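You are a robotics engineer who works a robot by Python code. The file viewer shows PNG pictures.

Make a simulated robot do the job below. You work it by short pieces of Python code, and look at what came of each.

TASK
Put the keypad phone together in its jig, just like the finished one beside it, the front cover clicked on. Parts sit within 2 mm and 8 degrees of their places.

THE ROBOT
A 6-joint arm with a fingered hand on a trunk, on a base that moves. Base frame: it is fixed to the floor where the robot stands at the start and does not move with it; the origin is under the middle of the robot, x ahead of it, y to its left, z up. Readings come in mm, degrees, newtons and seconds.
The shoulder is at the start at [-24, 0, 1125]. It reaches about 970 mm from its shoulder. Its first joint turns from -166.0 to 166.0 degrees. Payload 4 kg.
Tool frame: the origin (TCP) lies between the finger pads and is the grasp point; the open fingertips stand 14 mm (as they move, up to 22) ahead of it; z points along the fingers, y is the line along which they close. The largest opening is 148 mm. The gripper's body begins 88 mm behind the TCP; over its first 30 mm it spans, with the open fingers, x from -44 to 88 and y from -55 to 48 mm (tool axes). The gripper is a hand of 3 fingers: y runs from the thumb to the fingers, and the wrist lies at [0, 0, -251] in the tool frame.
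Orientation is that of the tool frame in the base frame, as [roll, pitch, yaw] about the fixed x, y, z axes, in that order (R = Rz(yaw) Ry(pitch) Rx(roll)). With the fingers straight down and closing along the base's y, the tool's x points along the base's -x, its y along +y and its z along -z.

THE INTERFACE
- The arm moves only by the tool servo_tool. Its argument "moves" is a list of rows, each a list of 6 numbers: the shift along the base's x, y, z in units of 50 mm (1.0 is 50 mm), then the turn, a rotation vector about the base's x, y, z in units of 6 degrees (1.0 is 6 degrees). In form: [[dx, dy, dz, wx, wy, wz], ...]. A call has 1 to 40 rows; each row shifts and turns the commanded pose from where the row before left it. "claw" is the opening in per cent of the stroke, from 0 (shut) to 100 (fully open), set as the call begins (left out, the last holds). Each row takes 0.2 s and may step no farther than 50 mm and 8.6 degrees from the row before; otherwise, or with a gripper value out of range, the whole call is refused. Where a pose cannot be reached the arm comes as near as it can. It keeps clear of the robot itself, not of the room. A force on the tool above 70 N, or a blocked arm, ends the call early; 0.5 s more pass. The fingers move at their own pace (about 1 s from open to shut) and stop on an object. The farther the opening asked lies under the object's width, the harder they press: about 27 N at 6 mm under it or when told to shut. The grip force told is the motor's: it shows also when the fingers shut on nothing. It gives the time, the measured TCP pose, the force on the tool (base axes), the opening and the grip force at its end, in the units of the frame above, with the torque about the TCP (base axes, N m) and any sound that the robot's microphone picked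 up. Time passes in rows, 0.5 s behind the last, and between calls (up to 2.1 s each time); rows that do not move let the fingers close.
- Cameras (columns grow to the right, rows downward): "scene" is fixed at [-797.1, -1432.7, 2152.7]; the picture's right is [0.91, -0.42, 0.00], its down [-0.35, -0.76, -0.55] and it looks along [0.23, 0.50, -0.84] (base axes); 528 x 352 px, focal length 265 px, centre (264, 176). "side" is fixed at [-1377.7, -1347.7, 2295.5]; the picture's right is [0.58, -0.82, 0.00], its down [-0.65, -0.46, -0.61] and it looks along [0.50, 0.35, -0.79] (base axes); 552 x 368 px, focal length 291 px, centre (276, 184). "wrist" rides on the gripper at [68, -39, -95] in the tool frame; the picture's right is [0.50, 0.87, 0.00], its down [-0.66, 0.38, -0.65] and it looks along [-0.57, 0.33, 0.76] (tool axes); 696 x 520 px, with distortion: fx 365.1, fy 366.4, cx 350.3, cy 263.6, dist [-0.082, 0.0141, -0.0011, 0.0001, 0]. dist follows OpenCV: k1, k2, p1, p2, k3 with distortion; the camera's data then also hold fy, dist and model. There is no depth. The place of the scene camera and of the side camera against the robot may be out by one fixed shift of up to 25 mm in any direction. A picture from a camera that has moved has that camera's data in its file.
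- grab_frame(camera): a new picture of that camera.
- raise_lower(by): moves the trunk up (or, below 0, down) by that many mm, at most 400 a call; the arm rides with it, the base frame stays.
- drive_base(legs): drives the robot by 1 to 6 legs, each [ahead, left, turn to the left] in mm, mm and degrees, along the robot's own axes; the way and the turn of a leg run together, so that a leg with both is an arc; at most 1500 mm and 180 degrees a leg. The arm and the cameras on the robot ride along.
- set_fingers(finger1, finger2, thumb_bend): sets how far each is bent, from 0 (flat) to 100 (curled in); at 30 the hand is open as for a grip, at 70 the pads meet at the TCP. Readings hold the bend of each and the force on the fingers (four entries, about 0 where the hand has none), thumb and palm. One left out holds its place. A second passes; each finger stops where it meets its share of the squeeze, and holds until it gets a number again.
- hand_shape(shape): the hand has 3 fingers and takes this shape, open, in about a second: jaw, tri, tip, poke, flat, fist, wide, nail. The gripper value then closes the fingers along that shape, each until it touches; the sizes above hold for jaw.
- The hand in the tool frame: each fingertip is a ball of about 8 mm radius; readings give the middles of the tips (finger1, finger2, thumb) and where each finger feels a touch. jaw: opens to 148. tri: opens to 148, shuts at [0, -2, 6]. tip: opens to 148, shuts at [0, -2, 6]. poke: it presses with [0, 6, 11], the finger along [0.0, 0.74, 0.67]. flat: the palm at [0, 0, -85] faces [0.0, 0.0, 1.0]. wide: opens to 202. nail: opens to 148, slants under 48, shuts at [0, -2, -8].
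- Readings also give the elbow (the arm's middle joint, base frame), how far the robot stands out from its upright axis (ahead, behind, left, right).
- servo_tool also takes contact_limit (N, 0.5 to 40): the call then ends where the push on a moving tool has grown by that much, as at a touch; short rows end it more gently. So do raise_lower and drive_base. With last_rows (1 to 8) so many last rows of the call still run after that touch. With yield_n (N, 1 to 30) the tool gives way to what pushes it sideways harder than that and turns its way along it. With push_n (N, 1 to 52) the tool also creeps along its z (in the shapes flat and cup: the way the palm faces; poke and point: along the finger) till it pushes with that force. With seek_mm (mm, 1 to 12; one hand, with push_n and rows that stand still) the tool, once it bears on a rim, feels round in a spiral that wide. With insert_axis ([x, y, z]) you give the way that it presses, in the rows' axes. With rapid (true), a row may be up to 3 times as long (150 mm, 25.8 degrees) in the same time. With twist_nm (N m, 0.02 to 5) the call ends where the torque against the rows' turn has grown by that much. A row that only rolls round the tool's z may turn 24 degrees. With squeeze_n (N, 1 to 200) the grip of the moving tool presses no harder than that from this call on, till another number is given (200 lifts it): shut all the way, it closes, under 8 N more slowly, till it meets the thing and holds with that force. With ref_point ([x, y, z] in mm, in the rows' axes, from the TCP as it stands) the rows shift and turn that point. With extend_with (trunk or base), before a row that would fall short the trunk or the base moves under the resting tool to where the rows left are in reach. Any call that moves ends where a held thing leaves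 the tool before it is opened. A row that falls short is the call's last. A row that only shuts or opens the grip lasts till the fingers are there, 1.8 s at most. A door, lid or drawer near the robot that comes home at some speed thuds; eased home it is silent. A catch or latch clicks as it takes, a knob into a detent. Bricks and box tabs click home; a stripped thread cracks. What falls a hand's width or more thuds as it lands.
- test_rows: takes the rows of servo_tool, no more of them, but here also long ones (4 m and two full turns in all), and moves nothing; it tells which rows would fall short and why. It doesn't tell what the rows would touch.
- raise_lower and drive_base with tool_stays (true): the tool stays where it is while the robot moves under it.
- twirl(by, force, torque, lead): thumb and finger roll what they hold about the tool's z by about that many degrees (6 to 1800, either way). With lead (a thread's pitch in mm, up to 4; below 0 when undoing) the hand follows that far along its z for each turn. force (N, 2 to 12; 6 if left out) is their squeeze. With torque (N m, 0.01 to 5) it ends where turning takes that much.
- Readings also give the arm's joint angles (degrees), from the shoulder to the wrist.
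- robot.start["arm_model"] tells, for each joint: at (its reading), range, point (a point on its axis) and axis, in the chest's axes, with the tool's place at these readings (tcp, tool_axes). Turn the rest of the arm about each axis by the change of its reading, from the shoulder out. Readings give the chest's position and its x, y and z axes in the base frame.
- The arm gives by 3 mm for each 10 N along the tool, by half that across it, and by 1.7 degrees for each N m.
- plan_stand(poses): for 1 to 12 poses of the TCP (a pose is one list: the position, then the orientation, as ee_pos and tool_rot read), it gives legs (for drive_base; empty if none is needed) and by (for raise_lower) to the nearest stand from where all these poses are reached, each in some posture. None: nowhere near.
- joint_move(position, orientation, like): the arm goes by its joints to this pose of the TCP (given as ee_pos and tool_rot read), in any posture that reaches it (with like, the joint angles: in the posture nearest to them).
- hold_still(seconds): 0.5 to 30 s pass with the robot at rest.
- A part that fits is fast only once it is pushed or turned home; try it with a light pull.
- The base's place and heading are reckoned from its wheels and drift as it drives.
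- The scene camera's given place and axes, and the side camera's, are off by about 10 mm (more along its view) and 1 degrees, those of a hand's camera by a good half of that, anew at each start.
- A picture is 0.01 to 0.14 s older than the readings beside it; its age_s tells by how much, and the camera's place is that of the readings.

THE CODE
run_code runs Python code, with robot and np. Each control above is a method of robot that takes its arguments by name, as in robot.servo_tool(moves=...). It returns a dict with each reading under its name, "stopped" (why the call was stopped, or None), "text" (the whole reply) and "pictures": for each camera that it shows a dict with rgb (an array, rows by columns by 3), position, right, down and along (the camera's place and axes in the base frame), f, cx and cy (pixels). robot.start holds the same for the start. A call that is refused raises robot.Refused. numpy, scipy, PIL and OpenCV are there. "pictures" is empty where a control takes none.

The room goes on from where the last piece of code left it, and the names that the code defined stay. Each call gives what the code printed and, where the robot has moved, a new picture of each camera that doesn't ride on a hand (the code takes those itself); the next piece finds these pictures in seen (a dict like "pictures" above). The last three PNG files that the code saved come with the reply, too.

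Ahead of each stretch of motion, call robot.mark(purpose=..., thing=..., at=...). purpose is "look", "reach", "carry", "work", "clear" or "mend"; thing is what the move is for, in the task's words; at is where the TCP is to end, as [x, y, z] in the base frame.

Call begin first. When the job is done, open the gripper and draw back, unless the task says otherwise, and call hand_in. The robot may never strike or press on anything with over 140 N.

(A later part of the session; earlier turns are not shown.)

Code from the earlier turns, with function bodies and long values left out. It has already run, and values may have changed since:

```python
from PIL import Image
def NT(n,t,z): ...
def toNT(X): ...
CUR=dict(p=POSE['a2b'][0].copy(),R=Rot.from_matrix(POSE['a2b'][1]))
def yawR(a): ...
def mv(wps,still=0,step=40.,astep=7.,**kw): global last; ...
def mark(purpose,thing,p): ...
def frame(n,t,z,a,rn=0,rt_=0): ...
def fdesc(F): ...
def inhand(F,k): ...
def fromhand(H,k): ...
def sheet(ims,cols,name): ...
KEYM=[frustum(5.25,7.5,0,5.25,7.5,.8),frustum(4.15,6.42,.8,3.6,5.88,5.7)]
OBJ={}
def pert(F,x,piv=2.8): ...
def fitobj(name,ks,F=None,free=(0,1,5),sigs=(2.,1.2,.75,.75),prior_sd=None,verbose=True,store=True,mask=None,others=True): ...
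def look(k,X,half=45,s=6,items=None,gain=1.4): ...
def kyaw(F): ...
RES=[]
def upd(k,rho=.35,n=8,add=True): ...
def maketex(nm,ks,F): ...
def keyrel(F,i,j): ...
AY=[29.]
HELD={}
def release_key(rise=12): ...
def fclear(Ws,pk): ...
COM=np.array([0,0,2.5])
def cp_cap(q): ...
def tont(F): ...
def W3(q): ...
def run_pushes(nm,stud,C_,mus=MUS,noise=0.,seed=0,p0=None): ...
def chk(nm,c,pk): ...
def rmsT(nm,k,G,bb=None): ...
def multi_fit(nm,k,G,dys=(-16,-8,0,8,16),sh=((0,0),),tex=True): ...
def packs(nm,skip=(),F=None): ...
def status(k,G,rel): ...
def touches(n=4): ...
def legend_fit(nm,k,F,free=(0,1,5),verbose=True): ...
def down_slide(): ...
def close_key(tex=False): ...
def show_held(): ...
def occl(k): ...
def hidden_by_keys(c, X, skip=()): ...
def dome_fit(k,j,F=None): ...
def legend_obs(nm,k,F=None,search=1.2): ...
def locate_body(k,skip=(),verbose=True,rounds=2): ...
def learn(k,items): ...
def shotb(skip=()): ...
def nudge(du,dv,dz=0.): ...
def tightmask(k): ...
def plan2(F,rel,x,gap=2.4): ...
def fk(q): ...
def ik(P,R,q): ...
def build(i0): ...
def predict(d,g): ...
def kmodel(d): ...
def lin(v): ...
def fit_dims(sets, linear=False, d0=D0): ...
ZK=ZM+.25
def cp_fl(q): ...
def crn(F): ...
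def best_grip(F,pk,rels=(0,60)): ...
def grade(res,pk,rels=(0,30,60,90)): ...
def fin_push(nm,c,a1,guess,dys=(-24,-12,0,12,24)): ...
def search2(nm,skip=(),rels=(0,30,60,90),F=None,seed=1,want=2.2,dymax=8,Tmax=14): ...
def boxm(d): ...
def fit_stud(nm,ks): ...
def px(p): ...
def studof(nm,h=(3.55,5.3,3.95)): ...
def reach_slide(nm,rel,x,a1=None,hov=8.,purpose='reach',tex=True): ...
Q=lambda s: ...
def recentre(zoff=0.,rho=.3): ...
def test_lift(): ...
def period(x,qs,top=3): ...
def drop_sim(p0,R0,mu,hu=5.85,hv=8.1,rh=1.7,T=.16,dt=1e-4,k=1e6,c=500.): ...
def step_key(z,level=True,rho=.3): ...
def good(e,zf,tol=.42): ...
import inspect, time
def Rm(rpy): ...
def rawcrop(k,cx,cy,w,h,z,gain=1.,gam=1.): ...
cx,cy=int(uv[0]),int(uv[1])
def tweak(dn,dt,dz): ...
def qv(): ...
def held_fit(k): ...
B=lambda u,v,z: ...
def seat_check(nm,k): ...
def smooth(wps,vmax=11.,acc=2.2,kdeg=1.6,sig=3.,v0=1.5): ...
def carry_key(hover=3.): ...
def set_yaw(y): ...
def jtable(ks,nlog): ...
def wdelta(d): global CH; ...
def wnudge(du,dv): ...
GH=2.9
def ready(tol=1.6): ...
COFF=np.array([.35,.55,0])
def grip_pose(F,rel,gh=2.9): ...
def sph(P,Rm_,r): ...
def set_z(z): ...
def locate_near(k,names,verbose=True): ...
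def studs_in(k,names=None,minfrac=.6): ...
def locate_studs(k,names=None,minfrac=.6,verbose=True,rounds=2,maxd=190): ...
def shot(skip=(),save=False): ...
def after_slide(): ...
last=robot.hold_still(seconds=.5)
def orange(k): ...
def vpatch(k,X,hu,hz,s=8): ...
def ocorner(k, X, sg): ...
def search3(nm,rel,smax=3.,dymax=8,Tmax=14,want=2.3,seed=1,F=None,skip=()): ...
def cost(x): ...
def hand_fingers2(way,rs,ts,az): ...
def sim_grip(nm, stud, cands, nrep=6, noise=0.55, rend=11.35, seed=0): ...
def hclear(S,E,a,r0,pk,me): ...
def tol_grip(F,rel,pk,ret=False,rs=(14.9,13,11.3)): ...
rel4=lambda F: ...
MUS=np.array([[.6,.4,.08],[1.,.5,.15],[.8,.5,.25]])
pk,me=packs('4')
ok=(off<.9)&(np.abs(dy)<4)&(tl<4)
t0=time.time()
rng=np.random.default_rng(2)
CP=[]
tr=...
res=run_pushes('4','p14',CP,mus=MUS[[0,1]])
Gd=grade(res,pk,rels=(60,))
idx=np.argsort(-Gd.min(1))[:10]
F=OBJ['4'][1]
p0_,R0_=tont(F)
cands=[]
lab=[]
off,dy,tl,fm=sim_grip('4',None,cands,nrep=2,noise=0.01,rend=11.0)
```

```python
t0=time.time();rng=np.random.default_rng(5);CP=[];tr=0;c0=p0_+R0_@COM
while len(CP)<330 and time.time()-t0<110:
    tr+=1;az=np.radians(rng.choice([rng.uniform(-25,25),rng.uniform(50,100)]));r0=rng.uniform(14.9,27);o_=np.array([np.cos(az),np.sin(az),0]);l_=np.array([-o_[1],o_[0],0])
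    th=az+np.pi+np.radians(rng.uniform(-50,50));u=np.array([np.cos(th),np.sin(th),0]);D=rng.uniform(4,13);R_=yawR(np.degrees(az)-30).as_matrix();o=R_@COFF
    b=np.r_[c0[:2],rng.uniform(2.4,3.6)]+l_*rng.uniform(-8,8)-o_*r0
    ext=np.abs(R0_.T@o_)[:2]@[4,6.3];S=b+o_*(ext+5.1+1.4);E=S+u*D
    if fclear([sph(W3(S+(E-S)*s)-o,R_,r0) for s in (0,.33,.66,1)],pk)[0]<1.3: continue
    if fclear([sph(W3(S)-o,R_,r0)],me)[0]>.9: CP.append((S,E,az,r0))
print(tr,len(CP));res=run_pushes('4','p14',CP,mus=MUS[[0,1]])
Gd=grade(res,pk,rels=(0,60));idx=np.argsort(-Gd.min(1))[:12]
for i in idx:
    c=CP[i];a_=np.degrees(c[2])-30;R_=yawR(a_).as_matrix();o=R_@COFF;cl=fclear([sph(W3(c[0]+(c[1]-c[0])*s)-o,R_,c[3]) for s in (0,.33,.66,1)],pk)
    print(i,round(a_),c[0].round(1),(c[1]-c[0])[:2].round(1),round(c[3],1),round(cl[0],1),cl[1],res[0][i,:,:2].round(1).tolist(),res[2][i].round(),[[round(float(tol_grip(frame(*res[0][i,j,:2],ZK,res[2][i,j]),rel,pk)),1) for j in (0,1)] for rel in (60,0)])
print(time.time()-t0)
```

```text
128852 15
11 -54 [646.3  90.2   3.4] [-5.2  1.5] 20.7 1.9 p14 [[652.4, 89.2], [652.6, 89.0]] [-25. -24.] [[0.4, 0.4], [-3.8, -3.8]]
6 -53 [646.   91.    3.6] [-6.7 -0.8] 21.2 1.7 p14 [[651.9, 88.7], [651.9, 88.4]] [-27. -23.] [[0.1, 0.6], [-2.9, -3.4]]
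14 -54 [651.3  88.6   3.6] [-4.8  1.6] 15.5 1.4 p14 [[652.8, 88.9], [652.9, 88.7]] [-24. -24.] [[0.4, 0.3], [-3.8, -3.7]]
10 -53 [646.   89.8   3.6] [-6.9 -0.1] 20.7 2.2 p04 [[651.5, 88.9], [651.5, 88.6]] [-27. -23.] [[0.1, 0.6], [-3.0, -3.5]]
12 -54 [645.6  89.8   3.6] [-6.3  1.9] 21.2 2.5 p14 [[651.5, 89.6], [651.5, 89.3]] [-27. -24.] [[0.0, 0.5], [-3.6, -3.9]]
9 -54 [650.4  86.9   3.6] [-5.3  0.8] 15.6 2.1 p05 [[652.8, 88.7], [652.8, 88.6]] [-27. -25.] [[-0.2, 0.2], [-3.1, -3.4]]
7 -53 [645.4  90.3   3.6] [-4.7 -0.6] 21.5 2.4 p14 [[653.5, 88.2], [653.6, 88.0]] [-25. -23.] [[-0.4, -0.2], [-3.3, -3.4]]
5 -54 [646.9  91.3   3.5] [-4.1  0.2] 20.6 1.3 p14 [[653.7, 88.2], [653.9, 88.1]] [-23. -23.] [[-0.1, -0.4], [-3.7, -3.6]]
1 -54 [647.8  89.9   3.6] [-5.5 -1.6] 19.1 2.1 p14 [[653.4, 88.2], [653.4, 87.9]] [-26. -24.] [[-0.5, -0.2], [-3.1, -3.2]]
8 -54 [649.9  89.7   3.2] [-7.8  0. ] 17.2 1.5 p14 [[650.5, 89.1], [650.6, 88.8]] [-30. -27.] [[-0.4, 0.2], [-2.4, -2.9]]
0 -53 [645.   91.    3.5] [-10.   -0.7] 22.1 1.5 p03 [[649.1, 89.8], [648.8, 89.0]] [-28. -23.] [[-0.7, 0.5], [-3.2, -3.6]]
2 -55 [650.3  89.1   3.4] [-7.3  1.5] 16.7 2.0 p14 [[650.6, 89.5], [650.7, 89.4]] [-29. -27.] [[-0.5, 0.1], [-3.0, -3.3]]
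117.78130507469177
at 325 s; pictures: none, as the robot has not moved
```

```python
for a in (57,62,67,72,75):
    R_=yawR(a).as_matrix();o=R_@COFF;print('a',a,'t=',[90,88.5,87,85.5,84])
    for n in (655,653.5,652,650.5,649):
        row=[]
        for t in (90,88.5,87,85.5,84):
            c=fclear([sph(NT(n,t,ZK+GH)-o,R_,r) for r in (14.9,13,11.3)],pk);row.append('%5.1f %s'%(c[0],c[1]))
        print('   n',n,' '.join(row))
```

```text
a 57 t= [90, 88.5, 87, 85.5, 84]
   n 655   0.6 p14   1.2 p14   1.0 p14   0.7 p14   0.5 p14
   n 653.5   0.8 p14   2.2 p14   2.4 p14   2.1 p14   1.9 p14
   n 652   1.1 p14   2.5 p14   3.3 mat   3.3 p05   2.4 p05
   n 650.5   1.5 p14   2.8 p14   3.3 mat   3.3 p15   2.2 p15
   n 649   2.0 p14   3.3 p14   3.3 mat   3.1 p15   2.0 p15
a 62 t= [90, 88.5, 87, 85.5, 84]
   n 655  -0.3 p14   1.1 p14   1.9 p14   1.6 p14   1.4 p14
   n 653.5  -0.0 p14   1.3 p14   2.7 p14   2.3 p05   1.6 p05
   n 652   0.2 p14   1.6 p14   2.9 p05   2.0 p05   1.4 p05
   n 650.5   0.6 p14   1.9 p14   2.8 p05   2.0 p05   1.3 p05
   n 649   1.1 p14   2.4 p14   2.9 p05   2.1 p05   1.4 p05
a 67 t= [90, 88.5, 87, 85.5, 84]
   n 655  -1.1 p14   0.2 p14   1.6 p14   1.7 p05   1.1 p05
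   n 653.5  -0.9 p14   0.5 p14   1.8 p14   1.5 p05   0.9 p05
   n 652  -0.6 p14   0.7 p14   1.9 p05   1.3 p05   0.8 p05
   n 650.5  -0.3 p14   1.0 p14   1.7 p05   1.1 p05   0.7 p05
   n 649   0.2 p14   1.4 p14   1.6 p05   1.0 p05   0.6 p05
a 72 t= [90, 88.5, 87, 85.5, 84]
   n 655  -2.0 p14  -0.7 p14   0.7 p14   1.1 p05   0.7 p05
   n 653.5  -1.7 p14  -0.4 p14   0.9 p14   0.9 p05   0.6 p05
   n 652  -1.5 p14  -0.2 p14   1.2 p14   0.8 p05   0.5 p05
   n 650.5  -1.2 p14   0.1 p14   1.1 p05   0.7 p05   0.5 p05
   n 649  -0.8 p14   0.5 p14   1.0 p05   0.6 p05   0.3 p05
a 75 t= [90, 88.5, 87, 85.5, 84]
   n 655  -2.4 p14  -1.2 p14   0.1 p14   0.9 p05   0.6 p05
   n 653.5  -2.2 p14  -1.0 p14   0.4 p14   0.7 p05   0.5 p05
   n 652  -2.0 p14  -0.7 p14   0.6 p14   0.6 p05   0.5 p05
   n 650.5  -1.7 p14  -0.5 p14   0.9 p05   0.6 p05   0.2 p05
   n 649  -1.4 p14  -0.1 p14   0.8 p05   0.5 p05  -0.0 p05
at 325 s; pictures: none, as the robot has not moved
```

```python
R_=yawR(58);Pq=NT(654.4,87.2,ZK+2.9)-R_.apply(COFF);mark('work','4 key',Pq)
print([round(fclear([sph(CUR['p']+(Pq-CUR['p'])*s,yawR(54.3+3.7*s).as_matrix(),15.4)],me)[0],1) for s in (0,.25,.5,.75,1)])
mv([(Pq,R_,3)],still=1,contact_limit=2.5);AY[0]=58.
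if last['stopped']: RES[:]=[]
k=shot(['4']);upd(k);HELD['k']=k;G=multi_fit('4',k,OBJ['4'][1],dys=(-4,0,4));status(k,G,60)
```

```text
[np.float64(-0.2), np.float64(0.1), np.float64(0.3), np.float64(0.7), np.float64(1.3)]
t 325.7  ee [654.2  87.4 855.3] F [0.0, 0.7, 0.0] gap 15.2 ff [0.0, 0.0, 0.1] tips [[14.4, 7.2, -8.1], [-13.0, 6.2, -8.2], [0.0, -15.7, -8.0]] touch None j6 -152.5 
stud loc s145 [655.97, 87.72, 855.25] prior [655.22, 87.63, 855.11] sd [0.06, 0.07, 0.1] [('p02', [-0.5, 0.5]), ('p03', [0.4, -0.2]), ('p04', [0.3, -0.8]), ('p05', [-0.1, 0.8]), ('p12', [0.4, 0.1]), ('p14', [-0.1, -0.6]), ('p15', [-0.2, -0.2]), ('p22', [-0.3, 0.2]), ('p25', [0.0, 0.2])]
resid [ 0.95  0.56 -0.39]
[(5.2, [655.58, 87.88, 852.65, -17.24]), (5.2, [655.58, 87.88, 852.65, -17.24]), (5.2, [655.58, 87.88, 852.65, -17.24])]
tips in key frame [[-10.2, -12.1, 10.7], [-2.2, 14.1, 10.9], [15.6, -4.1, 10.5]] height 2.6 rel 75.1 hand tilt [-0.3  0.2]
closing clearance (np.float64(0.8603311789262982), 'p14') centre off (key frame) [0.2 0.1 0.3]
at 326 s; pictures: scene, side, c1.png
```

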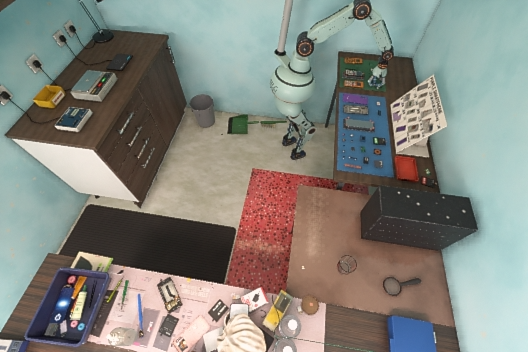

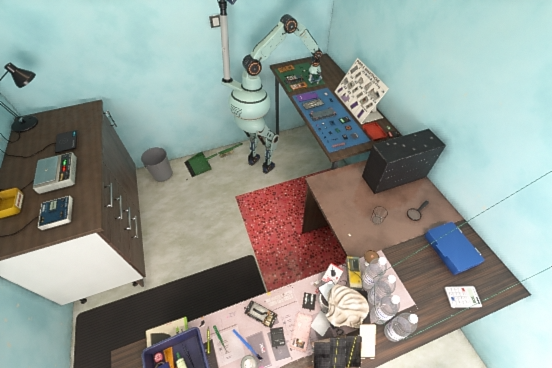

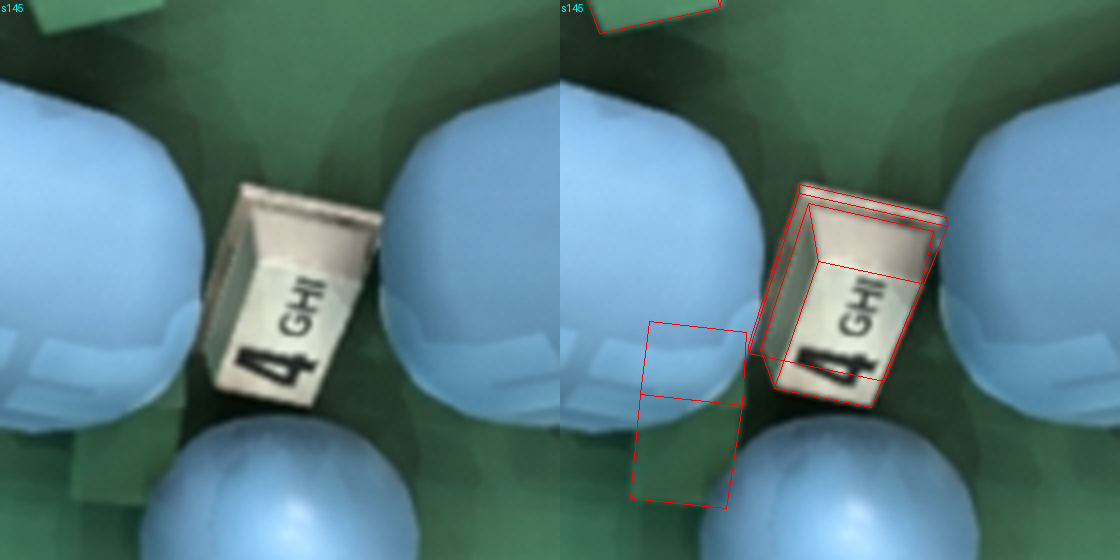

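```python
maketex('4',['s143',k],G) if False else None
mv([],still=4,claw=2,squeeze_n=2)
k=shot(['4']);upd(k);HELD['k']=k;G=multi_fit('4',k,OBJ['4'][1],dys=(-18,-9,0,9,15),sh=((0,0),(-1.2,0),(1.2,0),(0,1),(0,-1)));status(k,G,60);touches(2)
sheet([look(k,G[0],35,7,items=[],gain=1.9),look(k,G[0],35,7,items=[(KEYM,G)],gain=1.9)],2,'c1.png')
```

```text
t 327.1  ee [654.   87.5 855.2] F [0.25, 0.03, 0.21] gap 7.5 ff [1.7, 1.6, 1.2] tips [[10.8, 5.2, -7.6], [-10.1, 5.5, -8.1], [-0.2, -10.8, -8.2]] touch [[6.9, 1.0, -1.0], [-5.3, 5.8, -1.5], [4.8, -5.5, -1.3]] j6 -152.5 
stud loc s146 [655.66, 87.84, 855.17] prior [655.04, 87.75, 855.02] sd [0.07, 0.07, 0.11] [('p02', [0.1, 0.1]), ('p03', [0.3, -0.2]), ('p05', [-0.4, 0.8]), ('p12', [0.3, 0.0]), ('p15', [-0.0, -0.3]), ('p22', [-0.0, 0.3]), ('p25', [-0.1, -0.3])]
resid [ 0.48  0.62 -0.26]
[(4.89, [655.78, 87.59, 852.65, -16.18]), (4.89, [655.78, 87.59, 852.65, -16.18]), (4.89, [655.78, 87.59, 852.65, -16.15]), (4.89, [655.78, 87.59, 852.65, -16.14])]
tips in key frame [[-8.1, -8.8, 10.1], [-2.7, 11.4, 10.7], [10.3, -2.6, 10.7]] height 2.52 rel 74.0 hand tilt [-0.3  0.2]
closing clearance (np.float64(1.1378372721256742), 'p14') centre off (key frame) [ 0.8 -0.2  0.4]
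touch z [[-2.2, 0.0], [-0.8, -0.5], [-0.8, -0.8]] mean [[7.0, 0.8, -1.1], [-4.8, 5.0, -0.6], [5.2, -6.1, -0.8]] ff [1.6 1.6 1.1] gap 7.5 None
at 328 s; pictures: scene, side, c1.png
```

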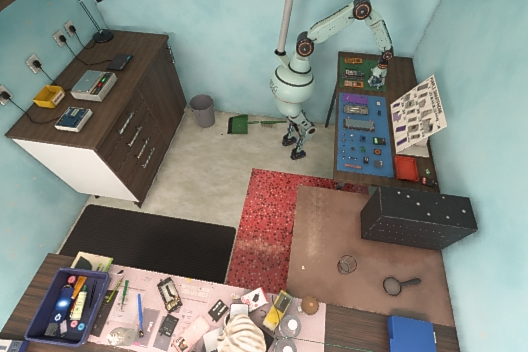

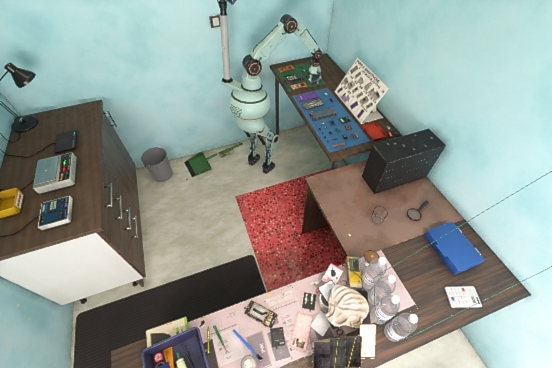

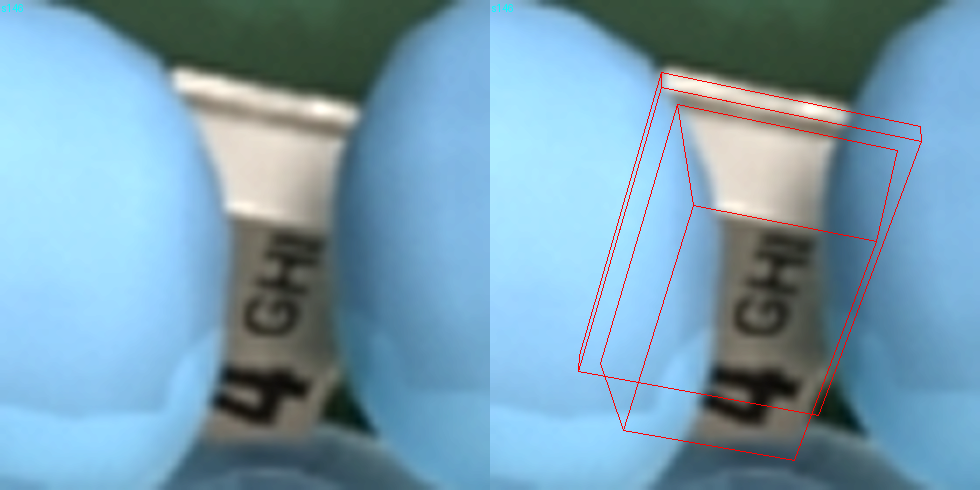

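```python
Hj=inhand(G,k);R_=yawR(69.5);Pq=NT(651.6,86.8,0);Pq[2]=CUR['p'][2]+.4;Pq[:2]-=R_.apply(COFF)[:2];mark('work','4 key',Pq)
mv([(Pq,R_,2.2)],still=1,astep=5.);AY[0]=69.5
if last['stopped']: RES[:]=[]
mv([],still=1,claw=9.5)
k=shot(['4']);upd(k);HELD['k']=k;Gg=fromhand(Hj,k);G=multi_fit('4',k,frame(*toNT(Gg[0])[:2],ZK,kyaw(Gg)),dys=(-6,0,6),sh=((0,0),(-1,0),(1,0)));status(k,G,60)
pk,me=packs('4');print(tol_grip(G,60,pk,True),best_grip(G,pk,(60,)))
```

```text
t 329.3  ee [650.   86.1 855.6] F [0.2, -0.6, -0.4] gap 7.5 ff [1.5, 1.4, 1.2] tips [[10.8, 5.2, -7.6], [-10.1, 5.5, -8.1], [-0.2, -10.8, -8.2]] touch [[6.3, 1.7, 0.0], [-5.1, 5.2, -0.9], [5.9, -5.5, -0.2]] j6 -163.6 
t 330.4  ee [649.9  85.8 855.5] F [-0.16, -0.03, 0.32] gap 13.5 ff [0.0, 0.0, 0.0] tips [[13.1, 7.2, -8.3], [-13.0, 7.9, -7.7], [-0.2, -15.0, -8.5]] touch None j6 -163.6 
stud loc s147 [652.42, 86.54, 855.51] prior [651.29, 86.43, 855.92] sd [0.06, 0.07, 0.11] [('p04', [-0.4, -0.2]), ('p05', [0.3, 0.3]), ('p12', [0.1, -0.4]), ('p13', [-0.0, 0.0]), ('p15', [-0.3, -0.2]), ('p22', [0.5, 0.2]), ('p25', [-0.1, 0.0])]
resid [ 0.31 -0.28 -0.15]
[(5.63, [652.57, 86.26, 852.65, -6.22]), (5.64, [652.58, 86.26, 852.65, -6.14]), (5.64, [652.58, 86.26, 852.65, -6.1]), (5.64, [652.58, 86.26, 852.65, -6.12])]
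tips in key frame [[-10.4, -10.6, 11.2], [-4.6, 14.8, 10.5], [14.4, -3.2, 11.3]] height 2.86 rel 75.7 hand tilt [-0.1 -0.1]
closing clearance (np.float64(1.4879211226613673), 'p05') centre off (key frame) [ 0.8 -0.2  0. ]
(np.float64(3.2099999999999547), 3.5, 0.7, -1) [2.5]
at 330 s; pictures: scene, side, c1.png
```

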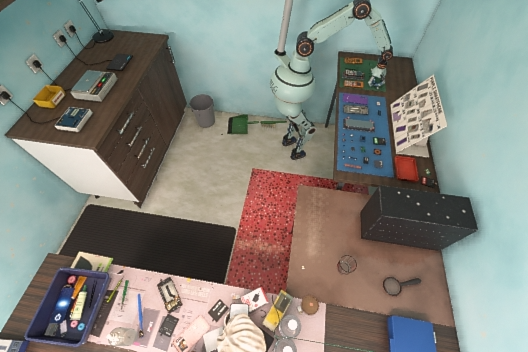

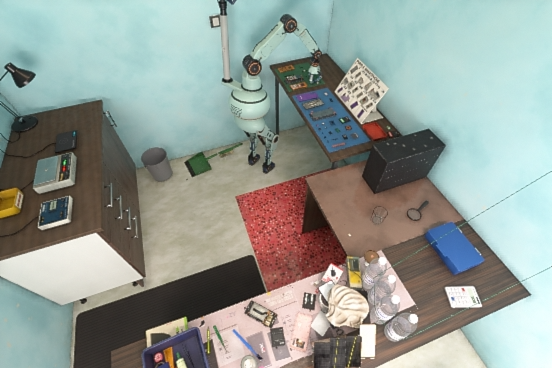

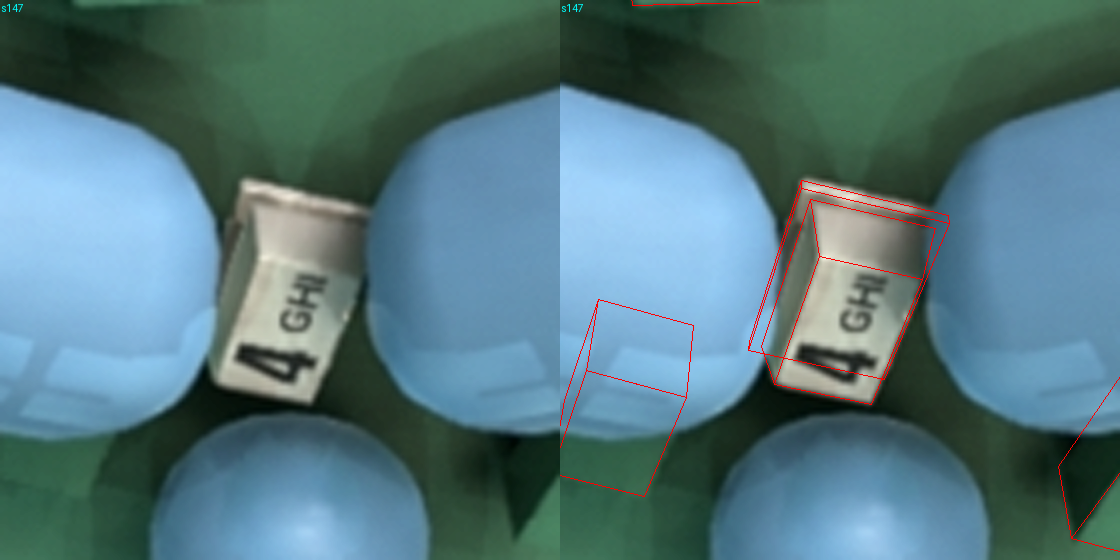

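```python
mark('reach','4 key',grip_pose(G,60,GH)[0])
recentre(0.,rho=.3);print(ready())
if ready(): close_key(tex=True);print('along,q',qv())
```

```text
delta [ 0.7 -1.1 -0. ]
t 331.6  ee [650.9  84.8 857.3] F [0.6, -1.1, -0.1] gap 13.9 ff [0.0, 0.1, 0.0] tips [[13.3, 7.9, -8.4], [-13.0, 7.9, -7.7], [-0.2, -15.0, -8.5]] touch None j6 -147.9 
stud loc s148 [652.78, 86.06, 856.69] prior [651.74, 84.74, 856.41] sd [0.08, 0.08, 0.11] [('p02', [-0.1, 0.2]), ('p03', [0.3, -0.2]), ('p04', [0.2, -0.9]), ('p05', [-0.3, 0.6]), ('p15', [0.0, 0.6]), ('p22', [0.2, 0.4]), ('p25', [-0.2, -2.1])]
resid [-0.1   0.17  0.99]
[(5.05, [652.77, 86.22, 852.65, -6.4])]
tips in key frame [[-13.5, -7.7, 12.4], [-0.3, 15.1, 11.7], [13.1, -7.5, 12.6]] height 4.04 rel 60.0 hand tilt [ 0.2 -0.1]
closing clearance (np.float64(3.279021209512054), 'p14') centre off (key frame) [ 0.6  0.2 -1.1]
False
at 332 s; pictures: scene, side, c1.png
```

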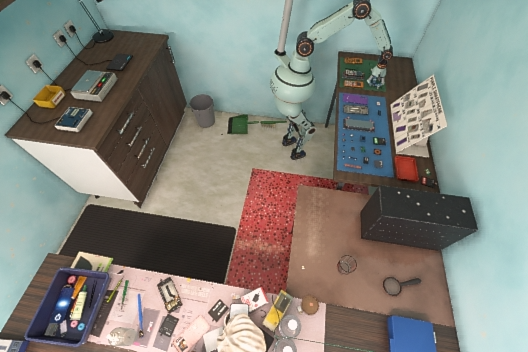

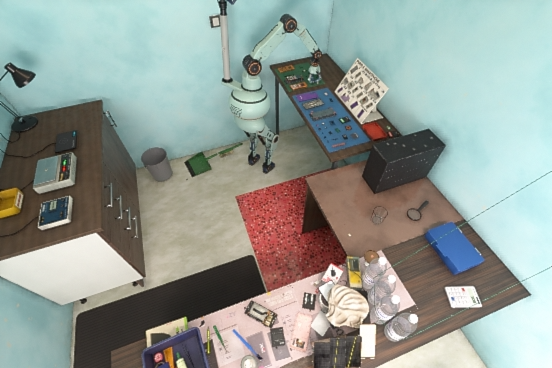

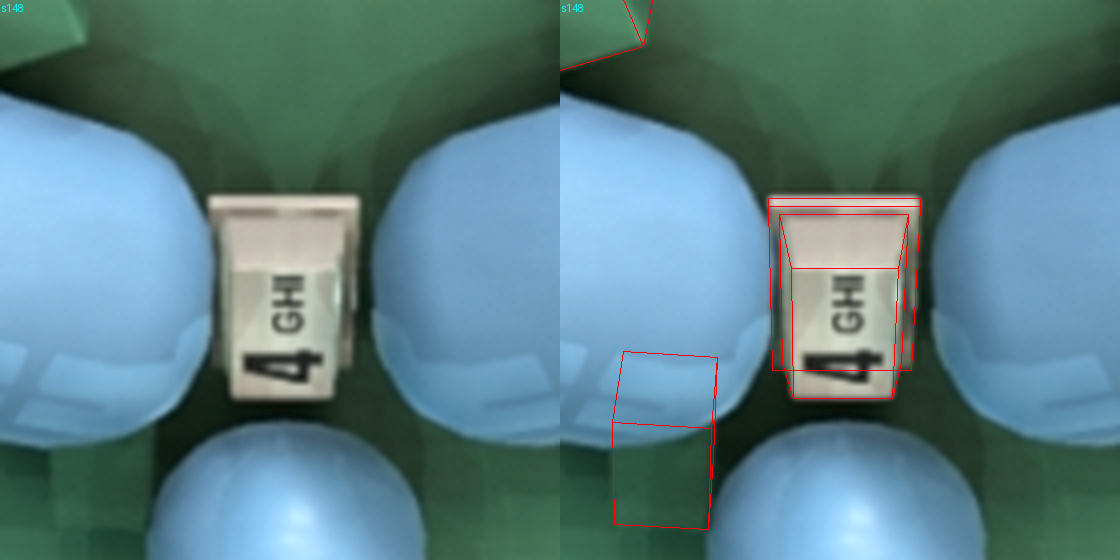

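```python
tweak(.3,0,-.85);print(ready())
if ready(): close_key(tex=True);print('along,q',qv())
```

```text
t 332.1  ee [651.1  84.7 855.9] F [-0.8, -0.4, -0.2] gap 13.9 ff [0.0, 0.0, 0.0] tips [[13.3, 7.9, -8.4], [-13.0, 7.9, -7.7], [-0.2, -15.0, -8.5]] touch None j6 -148.0 
stud loc s149 [652.72, 86.23, 855.41] prior [651.74, 85.72, 855.46] sd [0.08, 0.08, 0.11] [('p02', [-0.2, 0.1]), ('p03', [0.2, -0.2]), ('p04', [0.0, -0.7]), ('p05', [-0.3, 0.6]), ('p13', [3.2, 0.3]), ('p15', [0.0, 0.5]), ('p22', [0.1, 0.1]), ('p25', [-0.4, -2.1])]
resid [-0.44  0.21  0.49]
[(5.07, [652.73, 86.23, 852.65, -6.22])]
tips in key frame [[-13.5, -7.5, 11.1], [-0.3, 15.2, 10.4], [13.0, -7.3, 11.3]] height 2.76 rel 59.9 hand tilt [ 0.1 -0.1]
closing clearance (np.float64(2.9432042657020077), 'p14') centre off (key frame) [0.7 0.  0.1]
True
t 333.3  ee [651.1  84.7 856. ] F [-0.15, -0.1, 0.25] gap 7.5 ff [1.8, 1.3, 1.6] tips [[10.1, 4.9, -8.2], [-9.7, 5.0, -8.6], [0.8, -11.8, -8.0]] touch [[8.0, 0.2, -0.5], [-4.4, 1.9, -1.0], [3.8, -7.4, -0.7]] j6 -148.0 
stud loc s150 [652.76, 86.36, 855.42] prior [651.75, 85.72, 855.56] sd [0.07, 0.07, 0.11] [('p02', [0.1, -0.0]), ('p03', [0.3, -0.2]), ('p05', [-0.2, 0.2]), ('p15', [-0.1, 0.3]), ('p22', [0.1, 0.1]), ('p25', [-0.1, -0.8])]
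resid [-0.51  0.3   0.38]
[(4.5, [0.44, 0.37, 2.77, -59.82]), (4.5, [0.44, 0.37, 2.77, -59.85]), (4.5, [0.44, 0.37, 2.77, -59.81])]
legend s150 [0.38, 0.35, 2.77, -59.81, 0.12, -0.0] rms 0.094 n 934 sd [0.  0.  0.3]
legend s150 [0.38, 0.35, 2.77, -59.76, 0.12, -0.0] rms 0.094 n 941 sd [0.  0.  0.3]
r [11.2 10.9 11.8]
touch z [[0.3, -1.9], [-1.1, -0.7], [-1.1, -1.5]] mean [[8.0, 0.1, -0.8], [-5.0, 2.7, -0.9], [3.4, -6.6, -1.3]] ff [1.7 1.5 1.5] gap 7.3 None
along,q (np.float64(0.16), np.float64(2.54))
at 334 s; pictures: scene, side, c1.png
```

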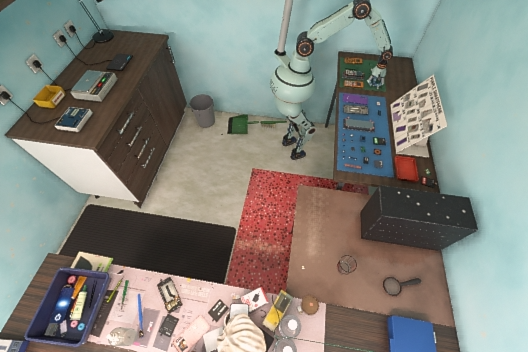

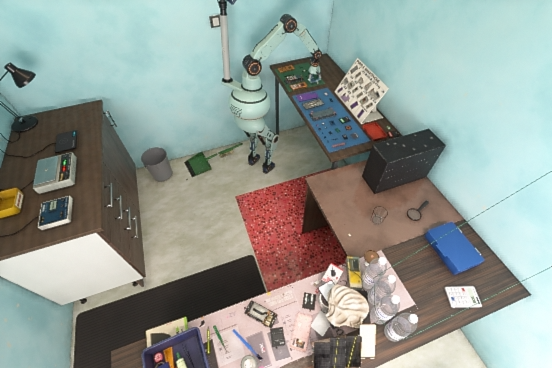

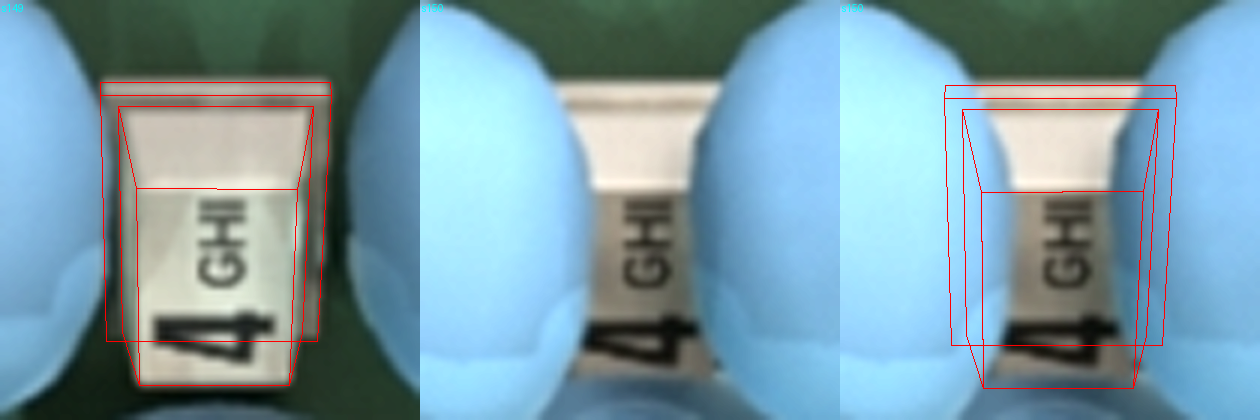

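```python
HELD['a1']=59.
k=carry_key(3);print(last['stopped'],AY,qv())
```

```text
rows 27 vmax 10.0
t 340.0  ee [478.4 179.6 889.3] F [1.1, 0.3, -0.3] gap 6.9 ff [0.9, 1.0, 1.1] tips [[10.4, 5.8, -8.4], [-10.1, 5.0, -8.2], [-0.2, -11.6, -9.4]] touch [[6.9, -0.1, 0.1], [-5.5, 1.5, -0.4], [2.9, -5.9, -1.1]] j6 -137.4 
body loc s151 [478.1, 179.57, 889.63] moved [-0.01, 0.0, -0.05] rot [-0.01, -0.02, 0.13] sd [0.04, 0.04, 0.1] J32:0.2 J42:0.1 BACK:0.2 2:0.2 8:0.2 5:0.2 #:0.1 3:0.2
resid [-0.46 -2.01  1.77]
WARNING sag 0.51
key vs pocket [0.07, -2.49, 5.67, 0.3, -0.19, -0.06] in hand [0.23, -0.03, 3.28, -59.76, 0.12, -0.0] rms 0.129 touch True
floor 3.1
None [np.float64(58.78299287940689)] (np.float64(0.22), np.float64(3.04))
at 340 s; pictures: scene, side, c1.png
```

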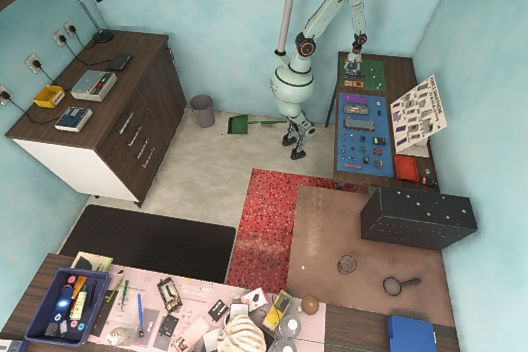

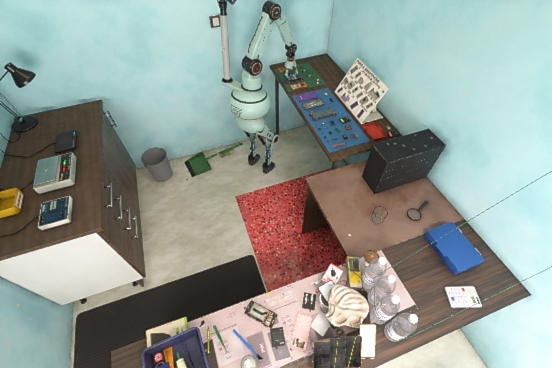

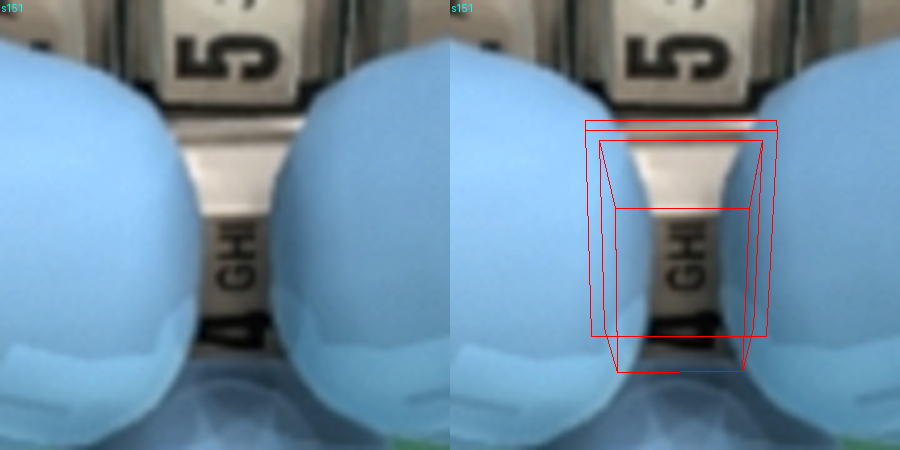

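```python
k='s151';F=fromhand(HELD['H'],k);best=[]
for t0_ in (0,-6,-12):
    F1=legend_fit('4',k,pert(F,np.r_[0,0,0,t0_,0,0]),free=(0,2,3));F1=legend_fit('4',k,F1,free=(0,2,3,4,5));print(keyrel(F1,3,0).round(2))
Image.fromarray(np.hstack([rawcrop('s150',cx,cy,25,42,10,1.,.9),rawcrop('s151',cx,cy,25,42,10,1.1,.9)])).save('c1.png')
sheet([look(k,F1[0],30,8,items=[(KEYM,F1)],gain=1.4)],1,'c2.png')
```

```text
legend s151 [0.36, -0.11, 3.38, -59.79, -1.51, 2.7] rms 0.1 n 563 sd [0.  0.  0.5]
legend s151 [0.14, -0.51, 3.36, -60.12, -5.78, 0.53] rms 0.099 n 575 sd [0.1 0.  0.4 1.6 0.4]
[ 0.5 -2.6  5.6  0.1 -3.6 -4.9]
legend s151 [0.37, -0.12, 3.41, -59.8, -1.66, 2.97] rms 0.104 n 578 sd [0.  0.  0.4]
legend s151 [0.13, -0.54, 3.36, -60.17, -6.08, 0.4] rms 0.099 n 575 sd [0.1 0.  0.4 1.7 0.4]
[ 0.6 -2.6  5.6  0.1 -3.6 -5.2]
legend s151 [0.38, -0.13, 3.42, -59.81, -1.79, 3.18] rms 0.109 n 597 sd [0.  0.  0.4]
legend s151 [0.14, -0.52, 3.36, -60.11, -5.87, 0.45] rms 0.099 n 575 sd [0.1 0.  0.4 1.6 0.4]
[ 0.5 -2.6  5.6  0.1 -3.6 -5. ]
at 340 s; pictures: c1.png, c2.png
```

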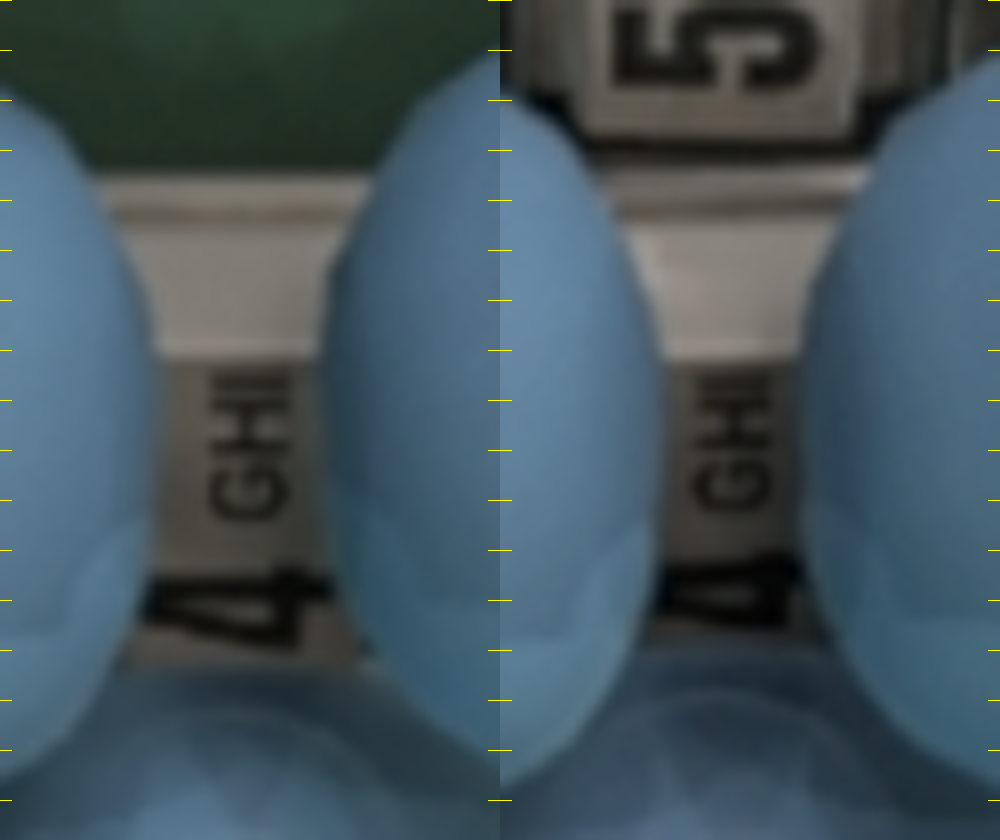

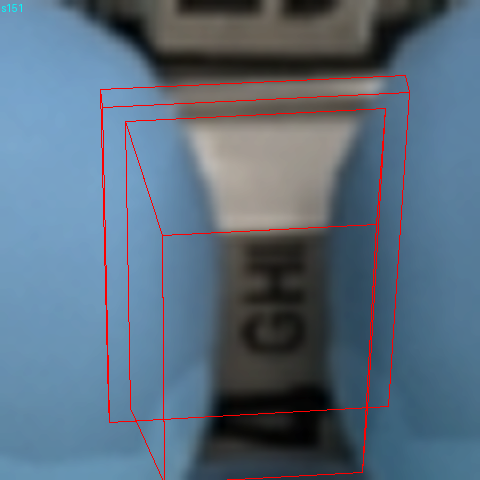

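```python
F1=legend_fit('4',k,pert(F,np.r_[0,0,0,-3.5,-2.5,0]),free=(0,2,3));HELD['H']=inhand(F1,k);print(keyrel(F1,3,0).round(2))
F,e=step_key(3.0,level=False,rho=.45);print(last['stopped'],good(e,2.7,.42))
```

```text
legend s151 [0.24, -0.33, 3.38, -59.82, -3.77, 1.62] rms 0.103 n 571 sd [0.  0.  0.4]
[ 0.3 -2.6  5.6  0.4 -3.5 -2.6]
delta [-0.4  2.2 -2.2]
t 340.7  ee [476.1 182.  886.7] F [0.8, -0.2, -0.1] gap 7.0 ff [1.1, 1.8, 1.6] tips [[10.4, 5.8, -8.4], [-10.1, 5.0, -8.2], [0.7, -11.6, -9.0]] touch [[7.2, -0.4, 0.8], [-5.8, 2.0, -0.3], [3.2, -6.4, -1.2]] j6 -136.9 
body loc s152 [477.5, 182.14, 886.81] moved [-0.03, -0.02, -0.01] rot [0.03, 0.03, -0.01] sd [0.03, 0.03, 0.09] J32:0.3 J42:0.0 BACK:0.1 2:0.1 TORCH:0.2 8:0.2 5:0.1 #:0.1 3:0.2
resid [-0.59 -1.44  0.89]
key vs pocket [-0.35, -0.15, 2.75, 0.35, -3.56, -2.69] in hand [0.31, -0.34, 3.38, -59.82, -3.77, 1.62] rms 0.112 touch True
None True
at 341 s; pictures: scene, side
```

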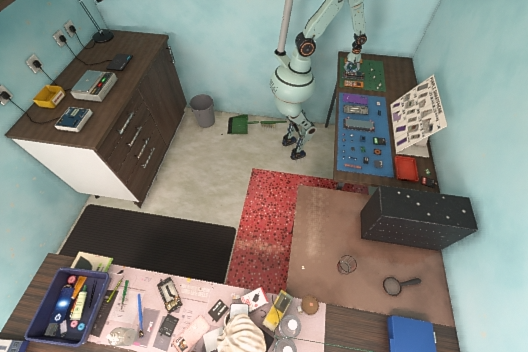

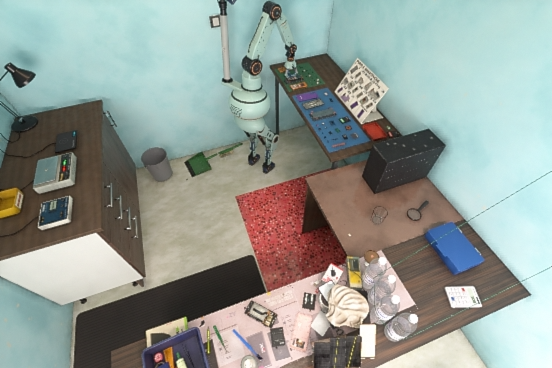

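```python
release_key();HELD.pop('r0',None)
```

```text
t 341.4  ee [476.2 181.9 886.8] F [0.12, -0.12, -0.02] gap 10.4 ff [0.0, 0.1, 0.1] tips [[10.8, 6.0, -7.8], [-11.7, 6.2, -7.8], [-0.7, -12.5, -8.7]] touch None j6 -137.0 
t 342.2  ee [476.5 182.1 898. ] F [0.9, 0.4, -0.1] gap 11.2 ff [0.1, 0.0, 0.0] tips [[11.7, 6.8, -8.5], [-12.3, 7.3, -7.7], [-0.7, -12.5, -8.7]] touch None j6 -136.8 
body loc s153 [477.63, 181.4, 898.32] moved [-0.03, 0.0, -0.11] rot [0.02, -0.0, -0.02] sd [0.04, 0.04, 0.1] J32:0.2 J42:0.0 BACK:0.0 2:0.1 TORCH:0.1 8:0.1 5:0.0 #:0.1 3:0.2 0:0.2
resid [-0.3  -1.84  0.26]
SEAT 4 [-0.26, 0.59, -0.37, -0.64, -0.29, -0.38] flat fit [-0.27, 0.01, 0.45, -0.44]
at 342 s; pictures: scene, side, c2.png
```

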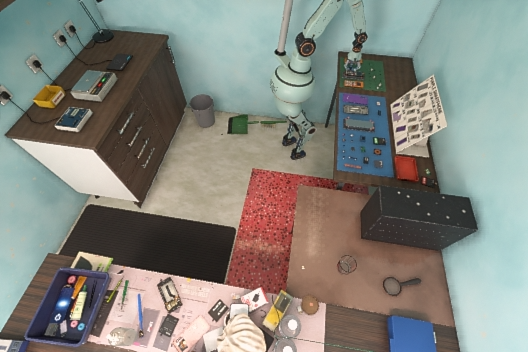

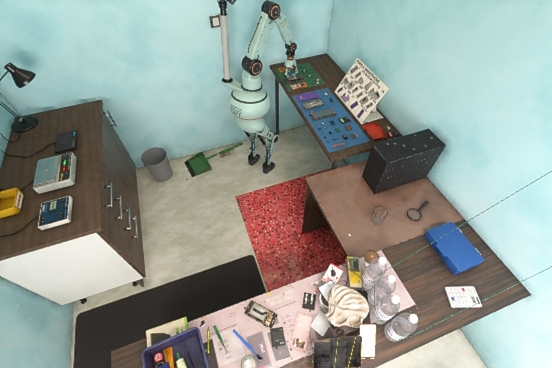

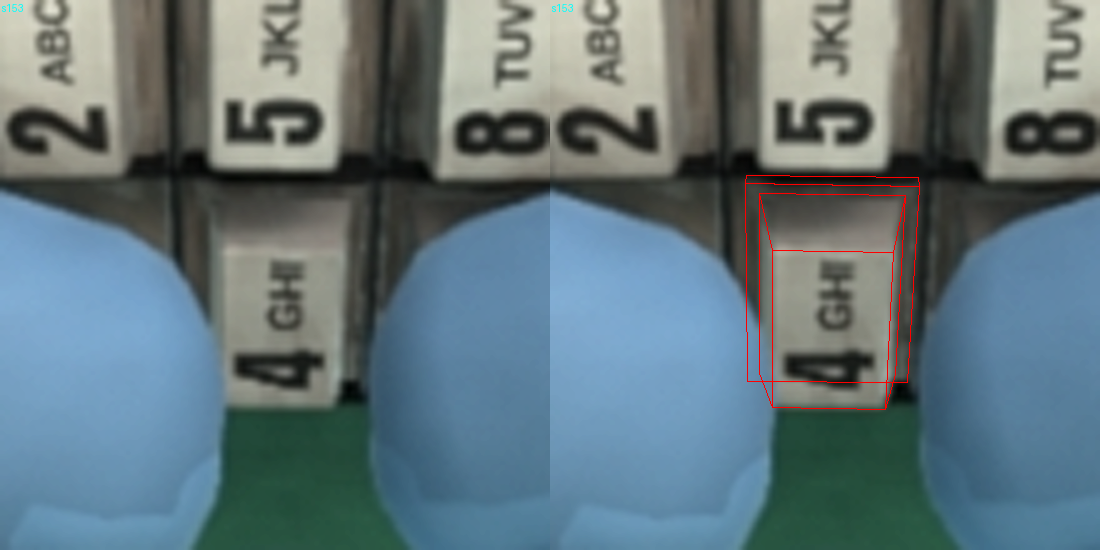

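```python
for k_ in ('s143','s145','s147','s149'):
    G=fitobj('1',[k_],free=(0,1,5),mask=tightmask(k_),sigs=(2.5,1.6,1,.75),verbose=False,store=False);print(k_,fdesc(G)[:4])
G=fitobj('1',['s143','s145','s147','s149'],free=(0,1,5),sigs=(2.5,1.6,1,.75),verbose=False,store=True);print(fdesc(G))
sheet([look(k_,G[0],45,3,items=[(KEYM,G),OBJ['p15']],gain=1.3) for k_ in ('s143','s145','s147','s149')],4,'c1.png')
pk,me=packs('1')
for yw in (14,8,2):
    print('yaw',yw,'t=',list(range(54,38,-3)))
    for n in (684,681,678): print('  n',n,[round(float(best_grip(frame(n,t,ZK,yw),pk,(60,))[0]),1) for t in range(54,38,-3)])
x1=search3('1',60,smax=1.5,dymax=6);x1b=search3('1',60,smax=1.,dymax=2)
```

```text
s143 [677.75, 53.91, 852.65, 11.68]
s145 [677.72, 54.02, 852.65, 11.53]
s147 [677.6, 54.01, 852.65, 11.83]
s149 [677.87, 53.69, 852.65, 11.73]
[677.72, 53.9, 852.65, 11.43, 0.0, 0.0]
yaw 14 t= [54, 51, 48, 45, 42, 39]
  n 684 [-2.7, -1.2, 1.1, 2.8, 2.3, 1.7]
  n 681 [-1.9, -0.1, 0.6, 0.0, -0.5, -1.0]
  n 678 [-1.4, -1.5, -2.0, -2.5, -3.0, -3.4]
yaw 8 t= [54, 51, 48, 45, 42, 39]
  n 684 [-1.7, 0.1, 2.5, 3.3, 3.3, 3.2]
  n 681 [-1.8, 0.8, 1.9, 1.3, 0.8, 0.4]
  n 678 [-2.3, -0.3, -0.9, -1.4, -1.8, -2.2]
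yaw 2 t= [54, 51, 48, 45, 42, 39]
  n 684 [-1.8, 0.5, 3.2, 3.3, 3.3, 3.3]
  n 681 [-2.7, -0.2, 2.6, 2.4, 1.9, 1.8]
  n 678 [-3.1, -0.7, 0.2, -0.3, -0.8, -0.9]
   1 rel 60 clear 2.3 p15 key 1.1 x [16.7, -1.3, -21.5, 4.7, -4.8] cost -1.94
   1 rel 60 clear 1.4 p15 key 1.1 x [16.5, -1.0, -21.9, 6.1, -2.0] cost -1.12
at 342 s; pictures: c1.png
```

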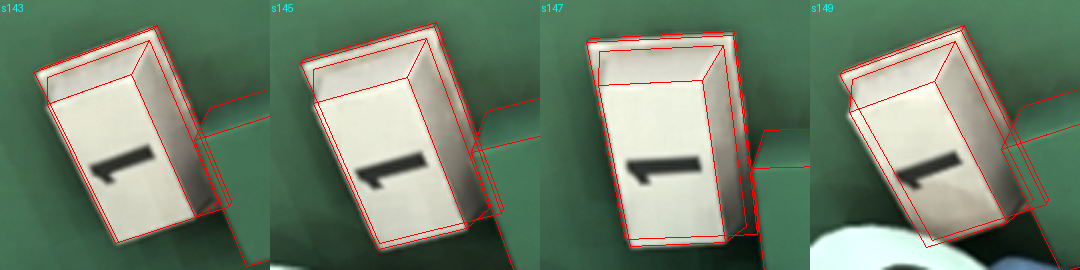

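```python
CP=[];F=OBJ['1'][1]
for a_ in (56,60,64,68):
  for n0 in (679.5,681):
    R_=yawR(a_).as_matrix();o=R_@COFF;t0_=50.
    while fclear([sph(NT(n0,t0_,ZK+GH)-o,R_,15.7)],me)[0]>1.3 and t0_>48: t0_-=.2
    ts_=np.arange(50,58,.2);cl=[fclear([sph(NT(n0,t,ZK+GH)-o,R_,15.7)],me)[0] for t in ts_];ok=[t for t,c in zip(ts_,cl) if c>1.15]
    if not ok: print(a_,n0,'no start',max(cl));continue
    for D in (8,11):
        S=np.array([n0,min(ok),GH+.25]);CP.append((S,S+[.5,-D,0],np.radians(a_+30),15.7))
res=run_pushes('1','p15',CP,mus=MUS[[0,1]])
for i,c in enumerate(CP):
    a_=np.degrees(c[2])-30;R_=yawR(a_).as_matrix();o=R_@COFF;cl=fclear([sph(W3(c[0]+(c[1]-c[0])*s)-o,R_,c[3]) for s in (0,.33,.66,1)],pk)
    print(i,round(a_),c[0].round(1),(c[1]-c[0])[:2].round(1),round(cl[0],1),cl[1],res[0][i,:,:2].round(1).tolist(),res[2][i].round(),[np.round(tol_grip(frame(*res[0][i,j,:2],ZK,res[2][i,j]),60,pk,True),1).tolist() for j in (0,)])
```

```text
0 56 [679.5  52.8   3.2] [ 0.5 -8. ] -2.0 p15 [[677.4, 48.3], [677.6, 48.4]] [5. 7.] [[0.4, -3.5, -0.7, -1.0]]
1 56 [679.5  52.8   3.2] [  0.5 -11. ] -2.0 p15 [[677.1, 45.5], [677.4, 45.4]] [2. 5.] [[0.2, -3.5, -0.7, -1.0]]
2 56 [681.   52.6   3.2] [ 0.5 -8. ] -1.6 p15 [[676.7, 48.9], [677.0, 48.7]] [3. 7.] [[0.1, -3.5, -0.7, 0.0]]
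3 56 [681.   52.6   3.2] [  0.5 -11. ] -1.6 p15 [[676.1, 46.2], [676.4, 46.2]] [-4. -1.] [[0.6, -3.5, -0.7, -1.0]]
4 60 [679.5  52.6   3.2] [ 0.5 -8. ] -0.9 p15 [[677.7, 48.2], [677.6, 48.2]] [4. 7.] [[0.7, -3.5, -0.7, 0.0]]
5 60 [679.5  52.6   3.2] [  0.5 -11. ] -0.9 p15 [[677.6, 45.3], [677.5, 45.3]] [1. 5.] [[0.8, -3.5, -0.7, -1.0]]
6 60 [681.   52.6   3.2] [ 0.5 -8. ] -0.6 p15 [[677.2, 48.2], [677.5, 48.4]] [5. 8.] [[0.2, -3.5, -0.7, -1.0]]
7 60 [681.   52.6   3.2] [  0.5 -11. ] -0.6 p15 [[677.0, 45.4], [677.4, 45.3]] [2. 6.] [[0.2, -3.5, -0.7, -1.0]]
8 64 [679.5  52.4   3.2] [ 0.5 -8. ] 0.2 p15 [[678.0, 48.0], [677.9, 48.1]] [6. 9.] [[0.7, -3.5, -0.7, -1.0]]
9 64 [679.5  52.4   3.2] [  0.5 -11. ] 0.2 p15 [[678.0, 45.0], [677.8, 45.2]] [4. 8.] [[0.5, -3.5, -0.7, -1.0]]
10 64 [681.   52.8   3.2] [ 0.5 -8. ] 0.1 p15 [[677.4, 48.3], [677.6, 48.3]] [5. 7.] [[0.4, -3.5, -0.7, -1.0]]
11 64 [681.   52.8   3.2] [  0.5 -11. ] 0.1 p15 [[677.1, 45.5], [677.5, 45.4]] [2. 5.] [[0.3, -3.5, -0.7, -1.0]]
12 68 [679.5  52.4   3.2] [ 0.5 -8. ] 0.5 p15 [[678.1, 48.0], [678.0, 48.1]] [ 8. 10.] [[0.4, -3.5, -0.7, -1.0]]
13 68 [679.5  52.4   3.2] [  0.5 -11. ] -0.0 p15 [[678.3, 45.0], [678.0, 45.1]] [8. 9.] [[0.1, -3.5, -0.7, -1.0]]
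14 68 [681.   52.6   3.2] [ 0.5 -8. ] 0.4 p25 [[677.9, 48.1], [677.8, 48.2]] [5. 8.] [[0.8, -3.5, -0.7, -1.0]]
15 68 [681.   52.6   3.2] [  0.5 -11. ] 0.4 p25 [[677.9, 45.1], [677.8, 45.2]] [3. 7.] [[0.7, -3.5, -0.7, -1.0]]
at 342 s; pictures: none, as the robot has not moved
```

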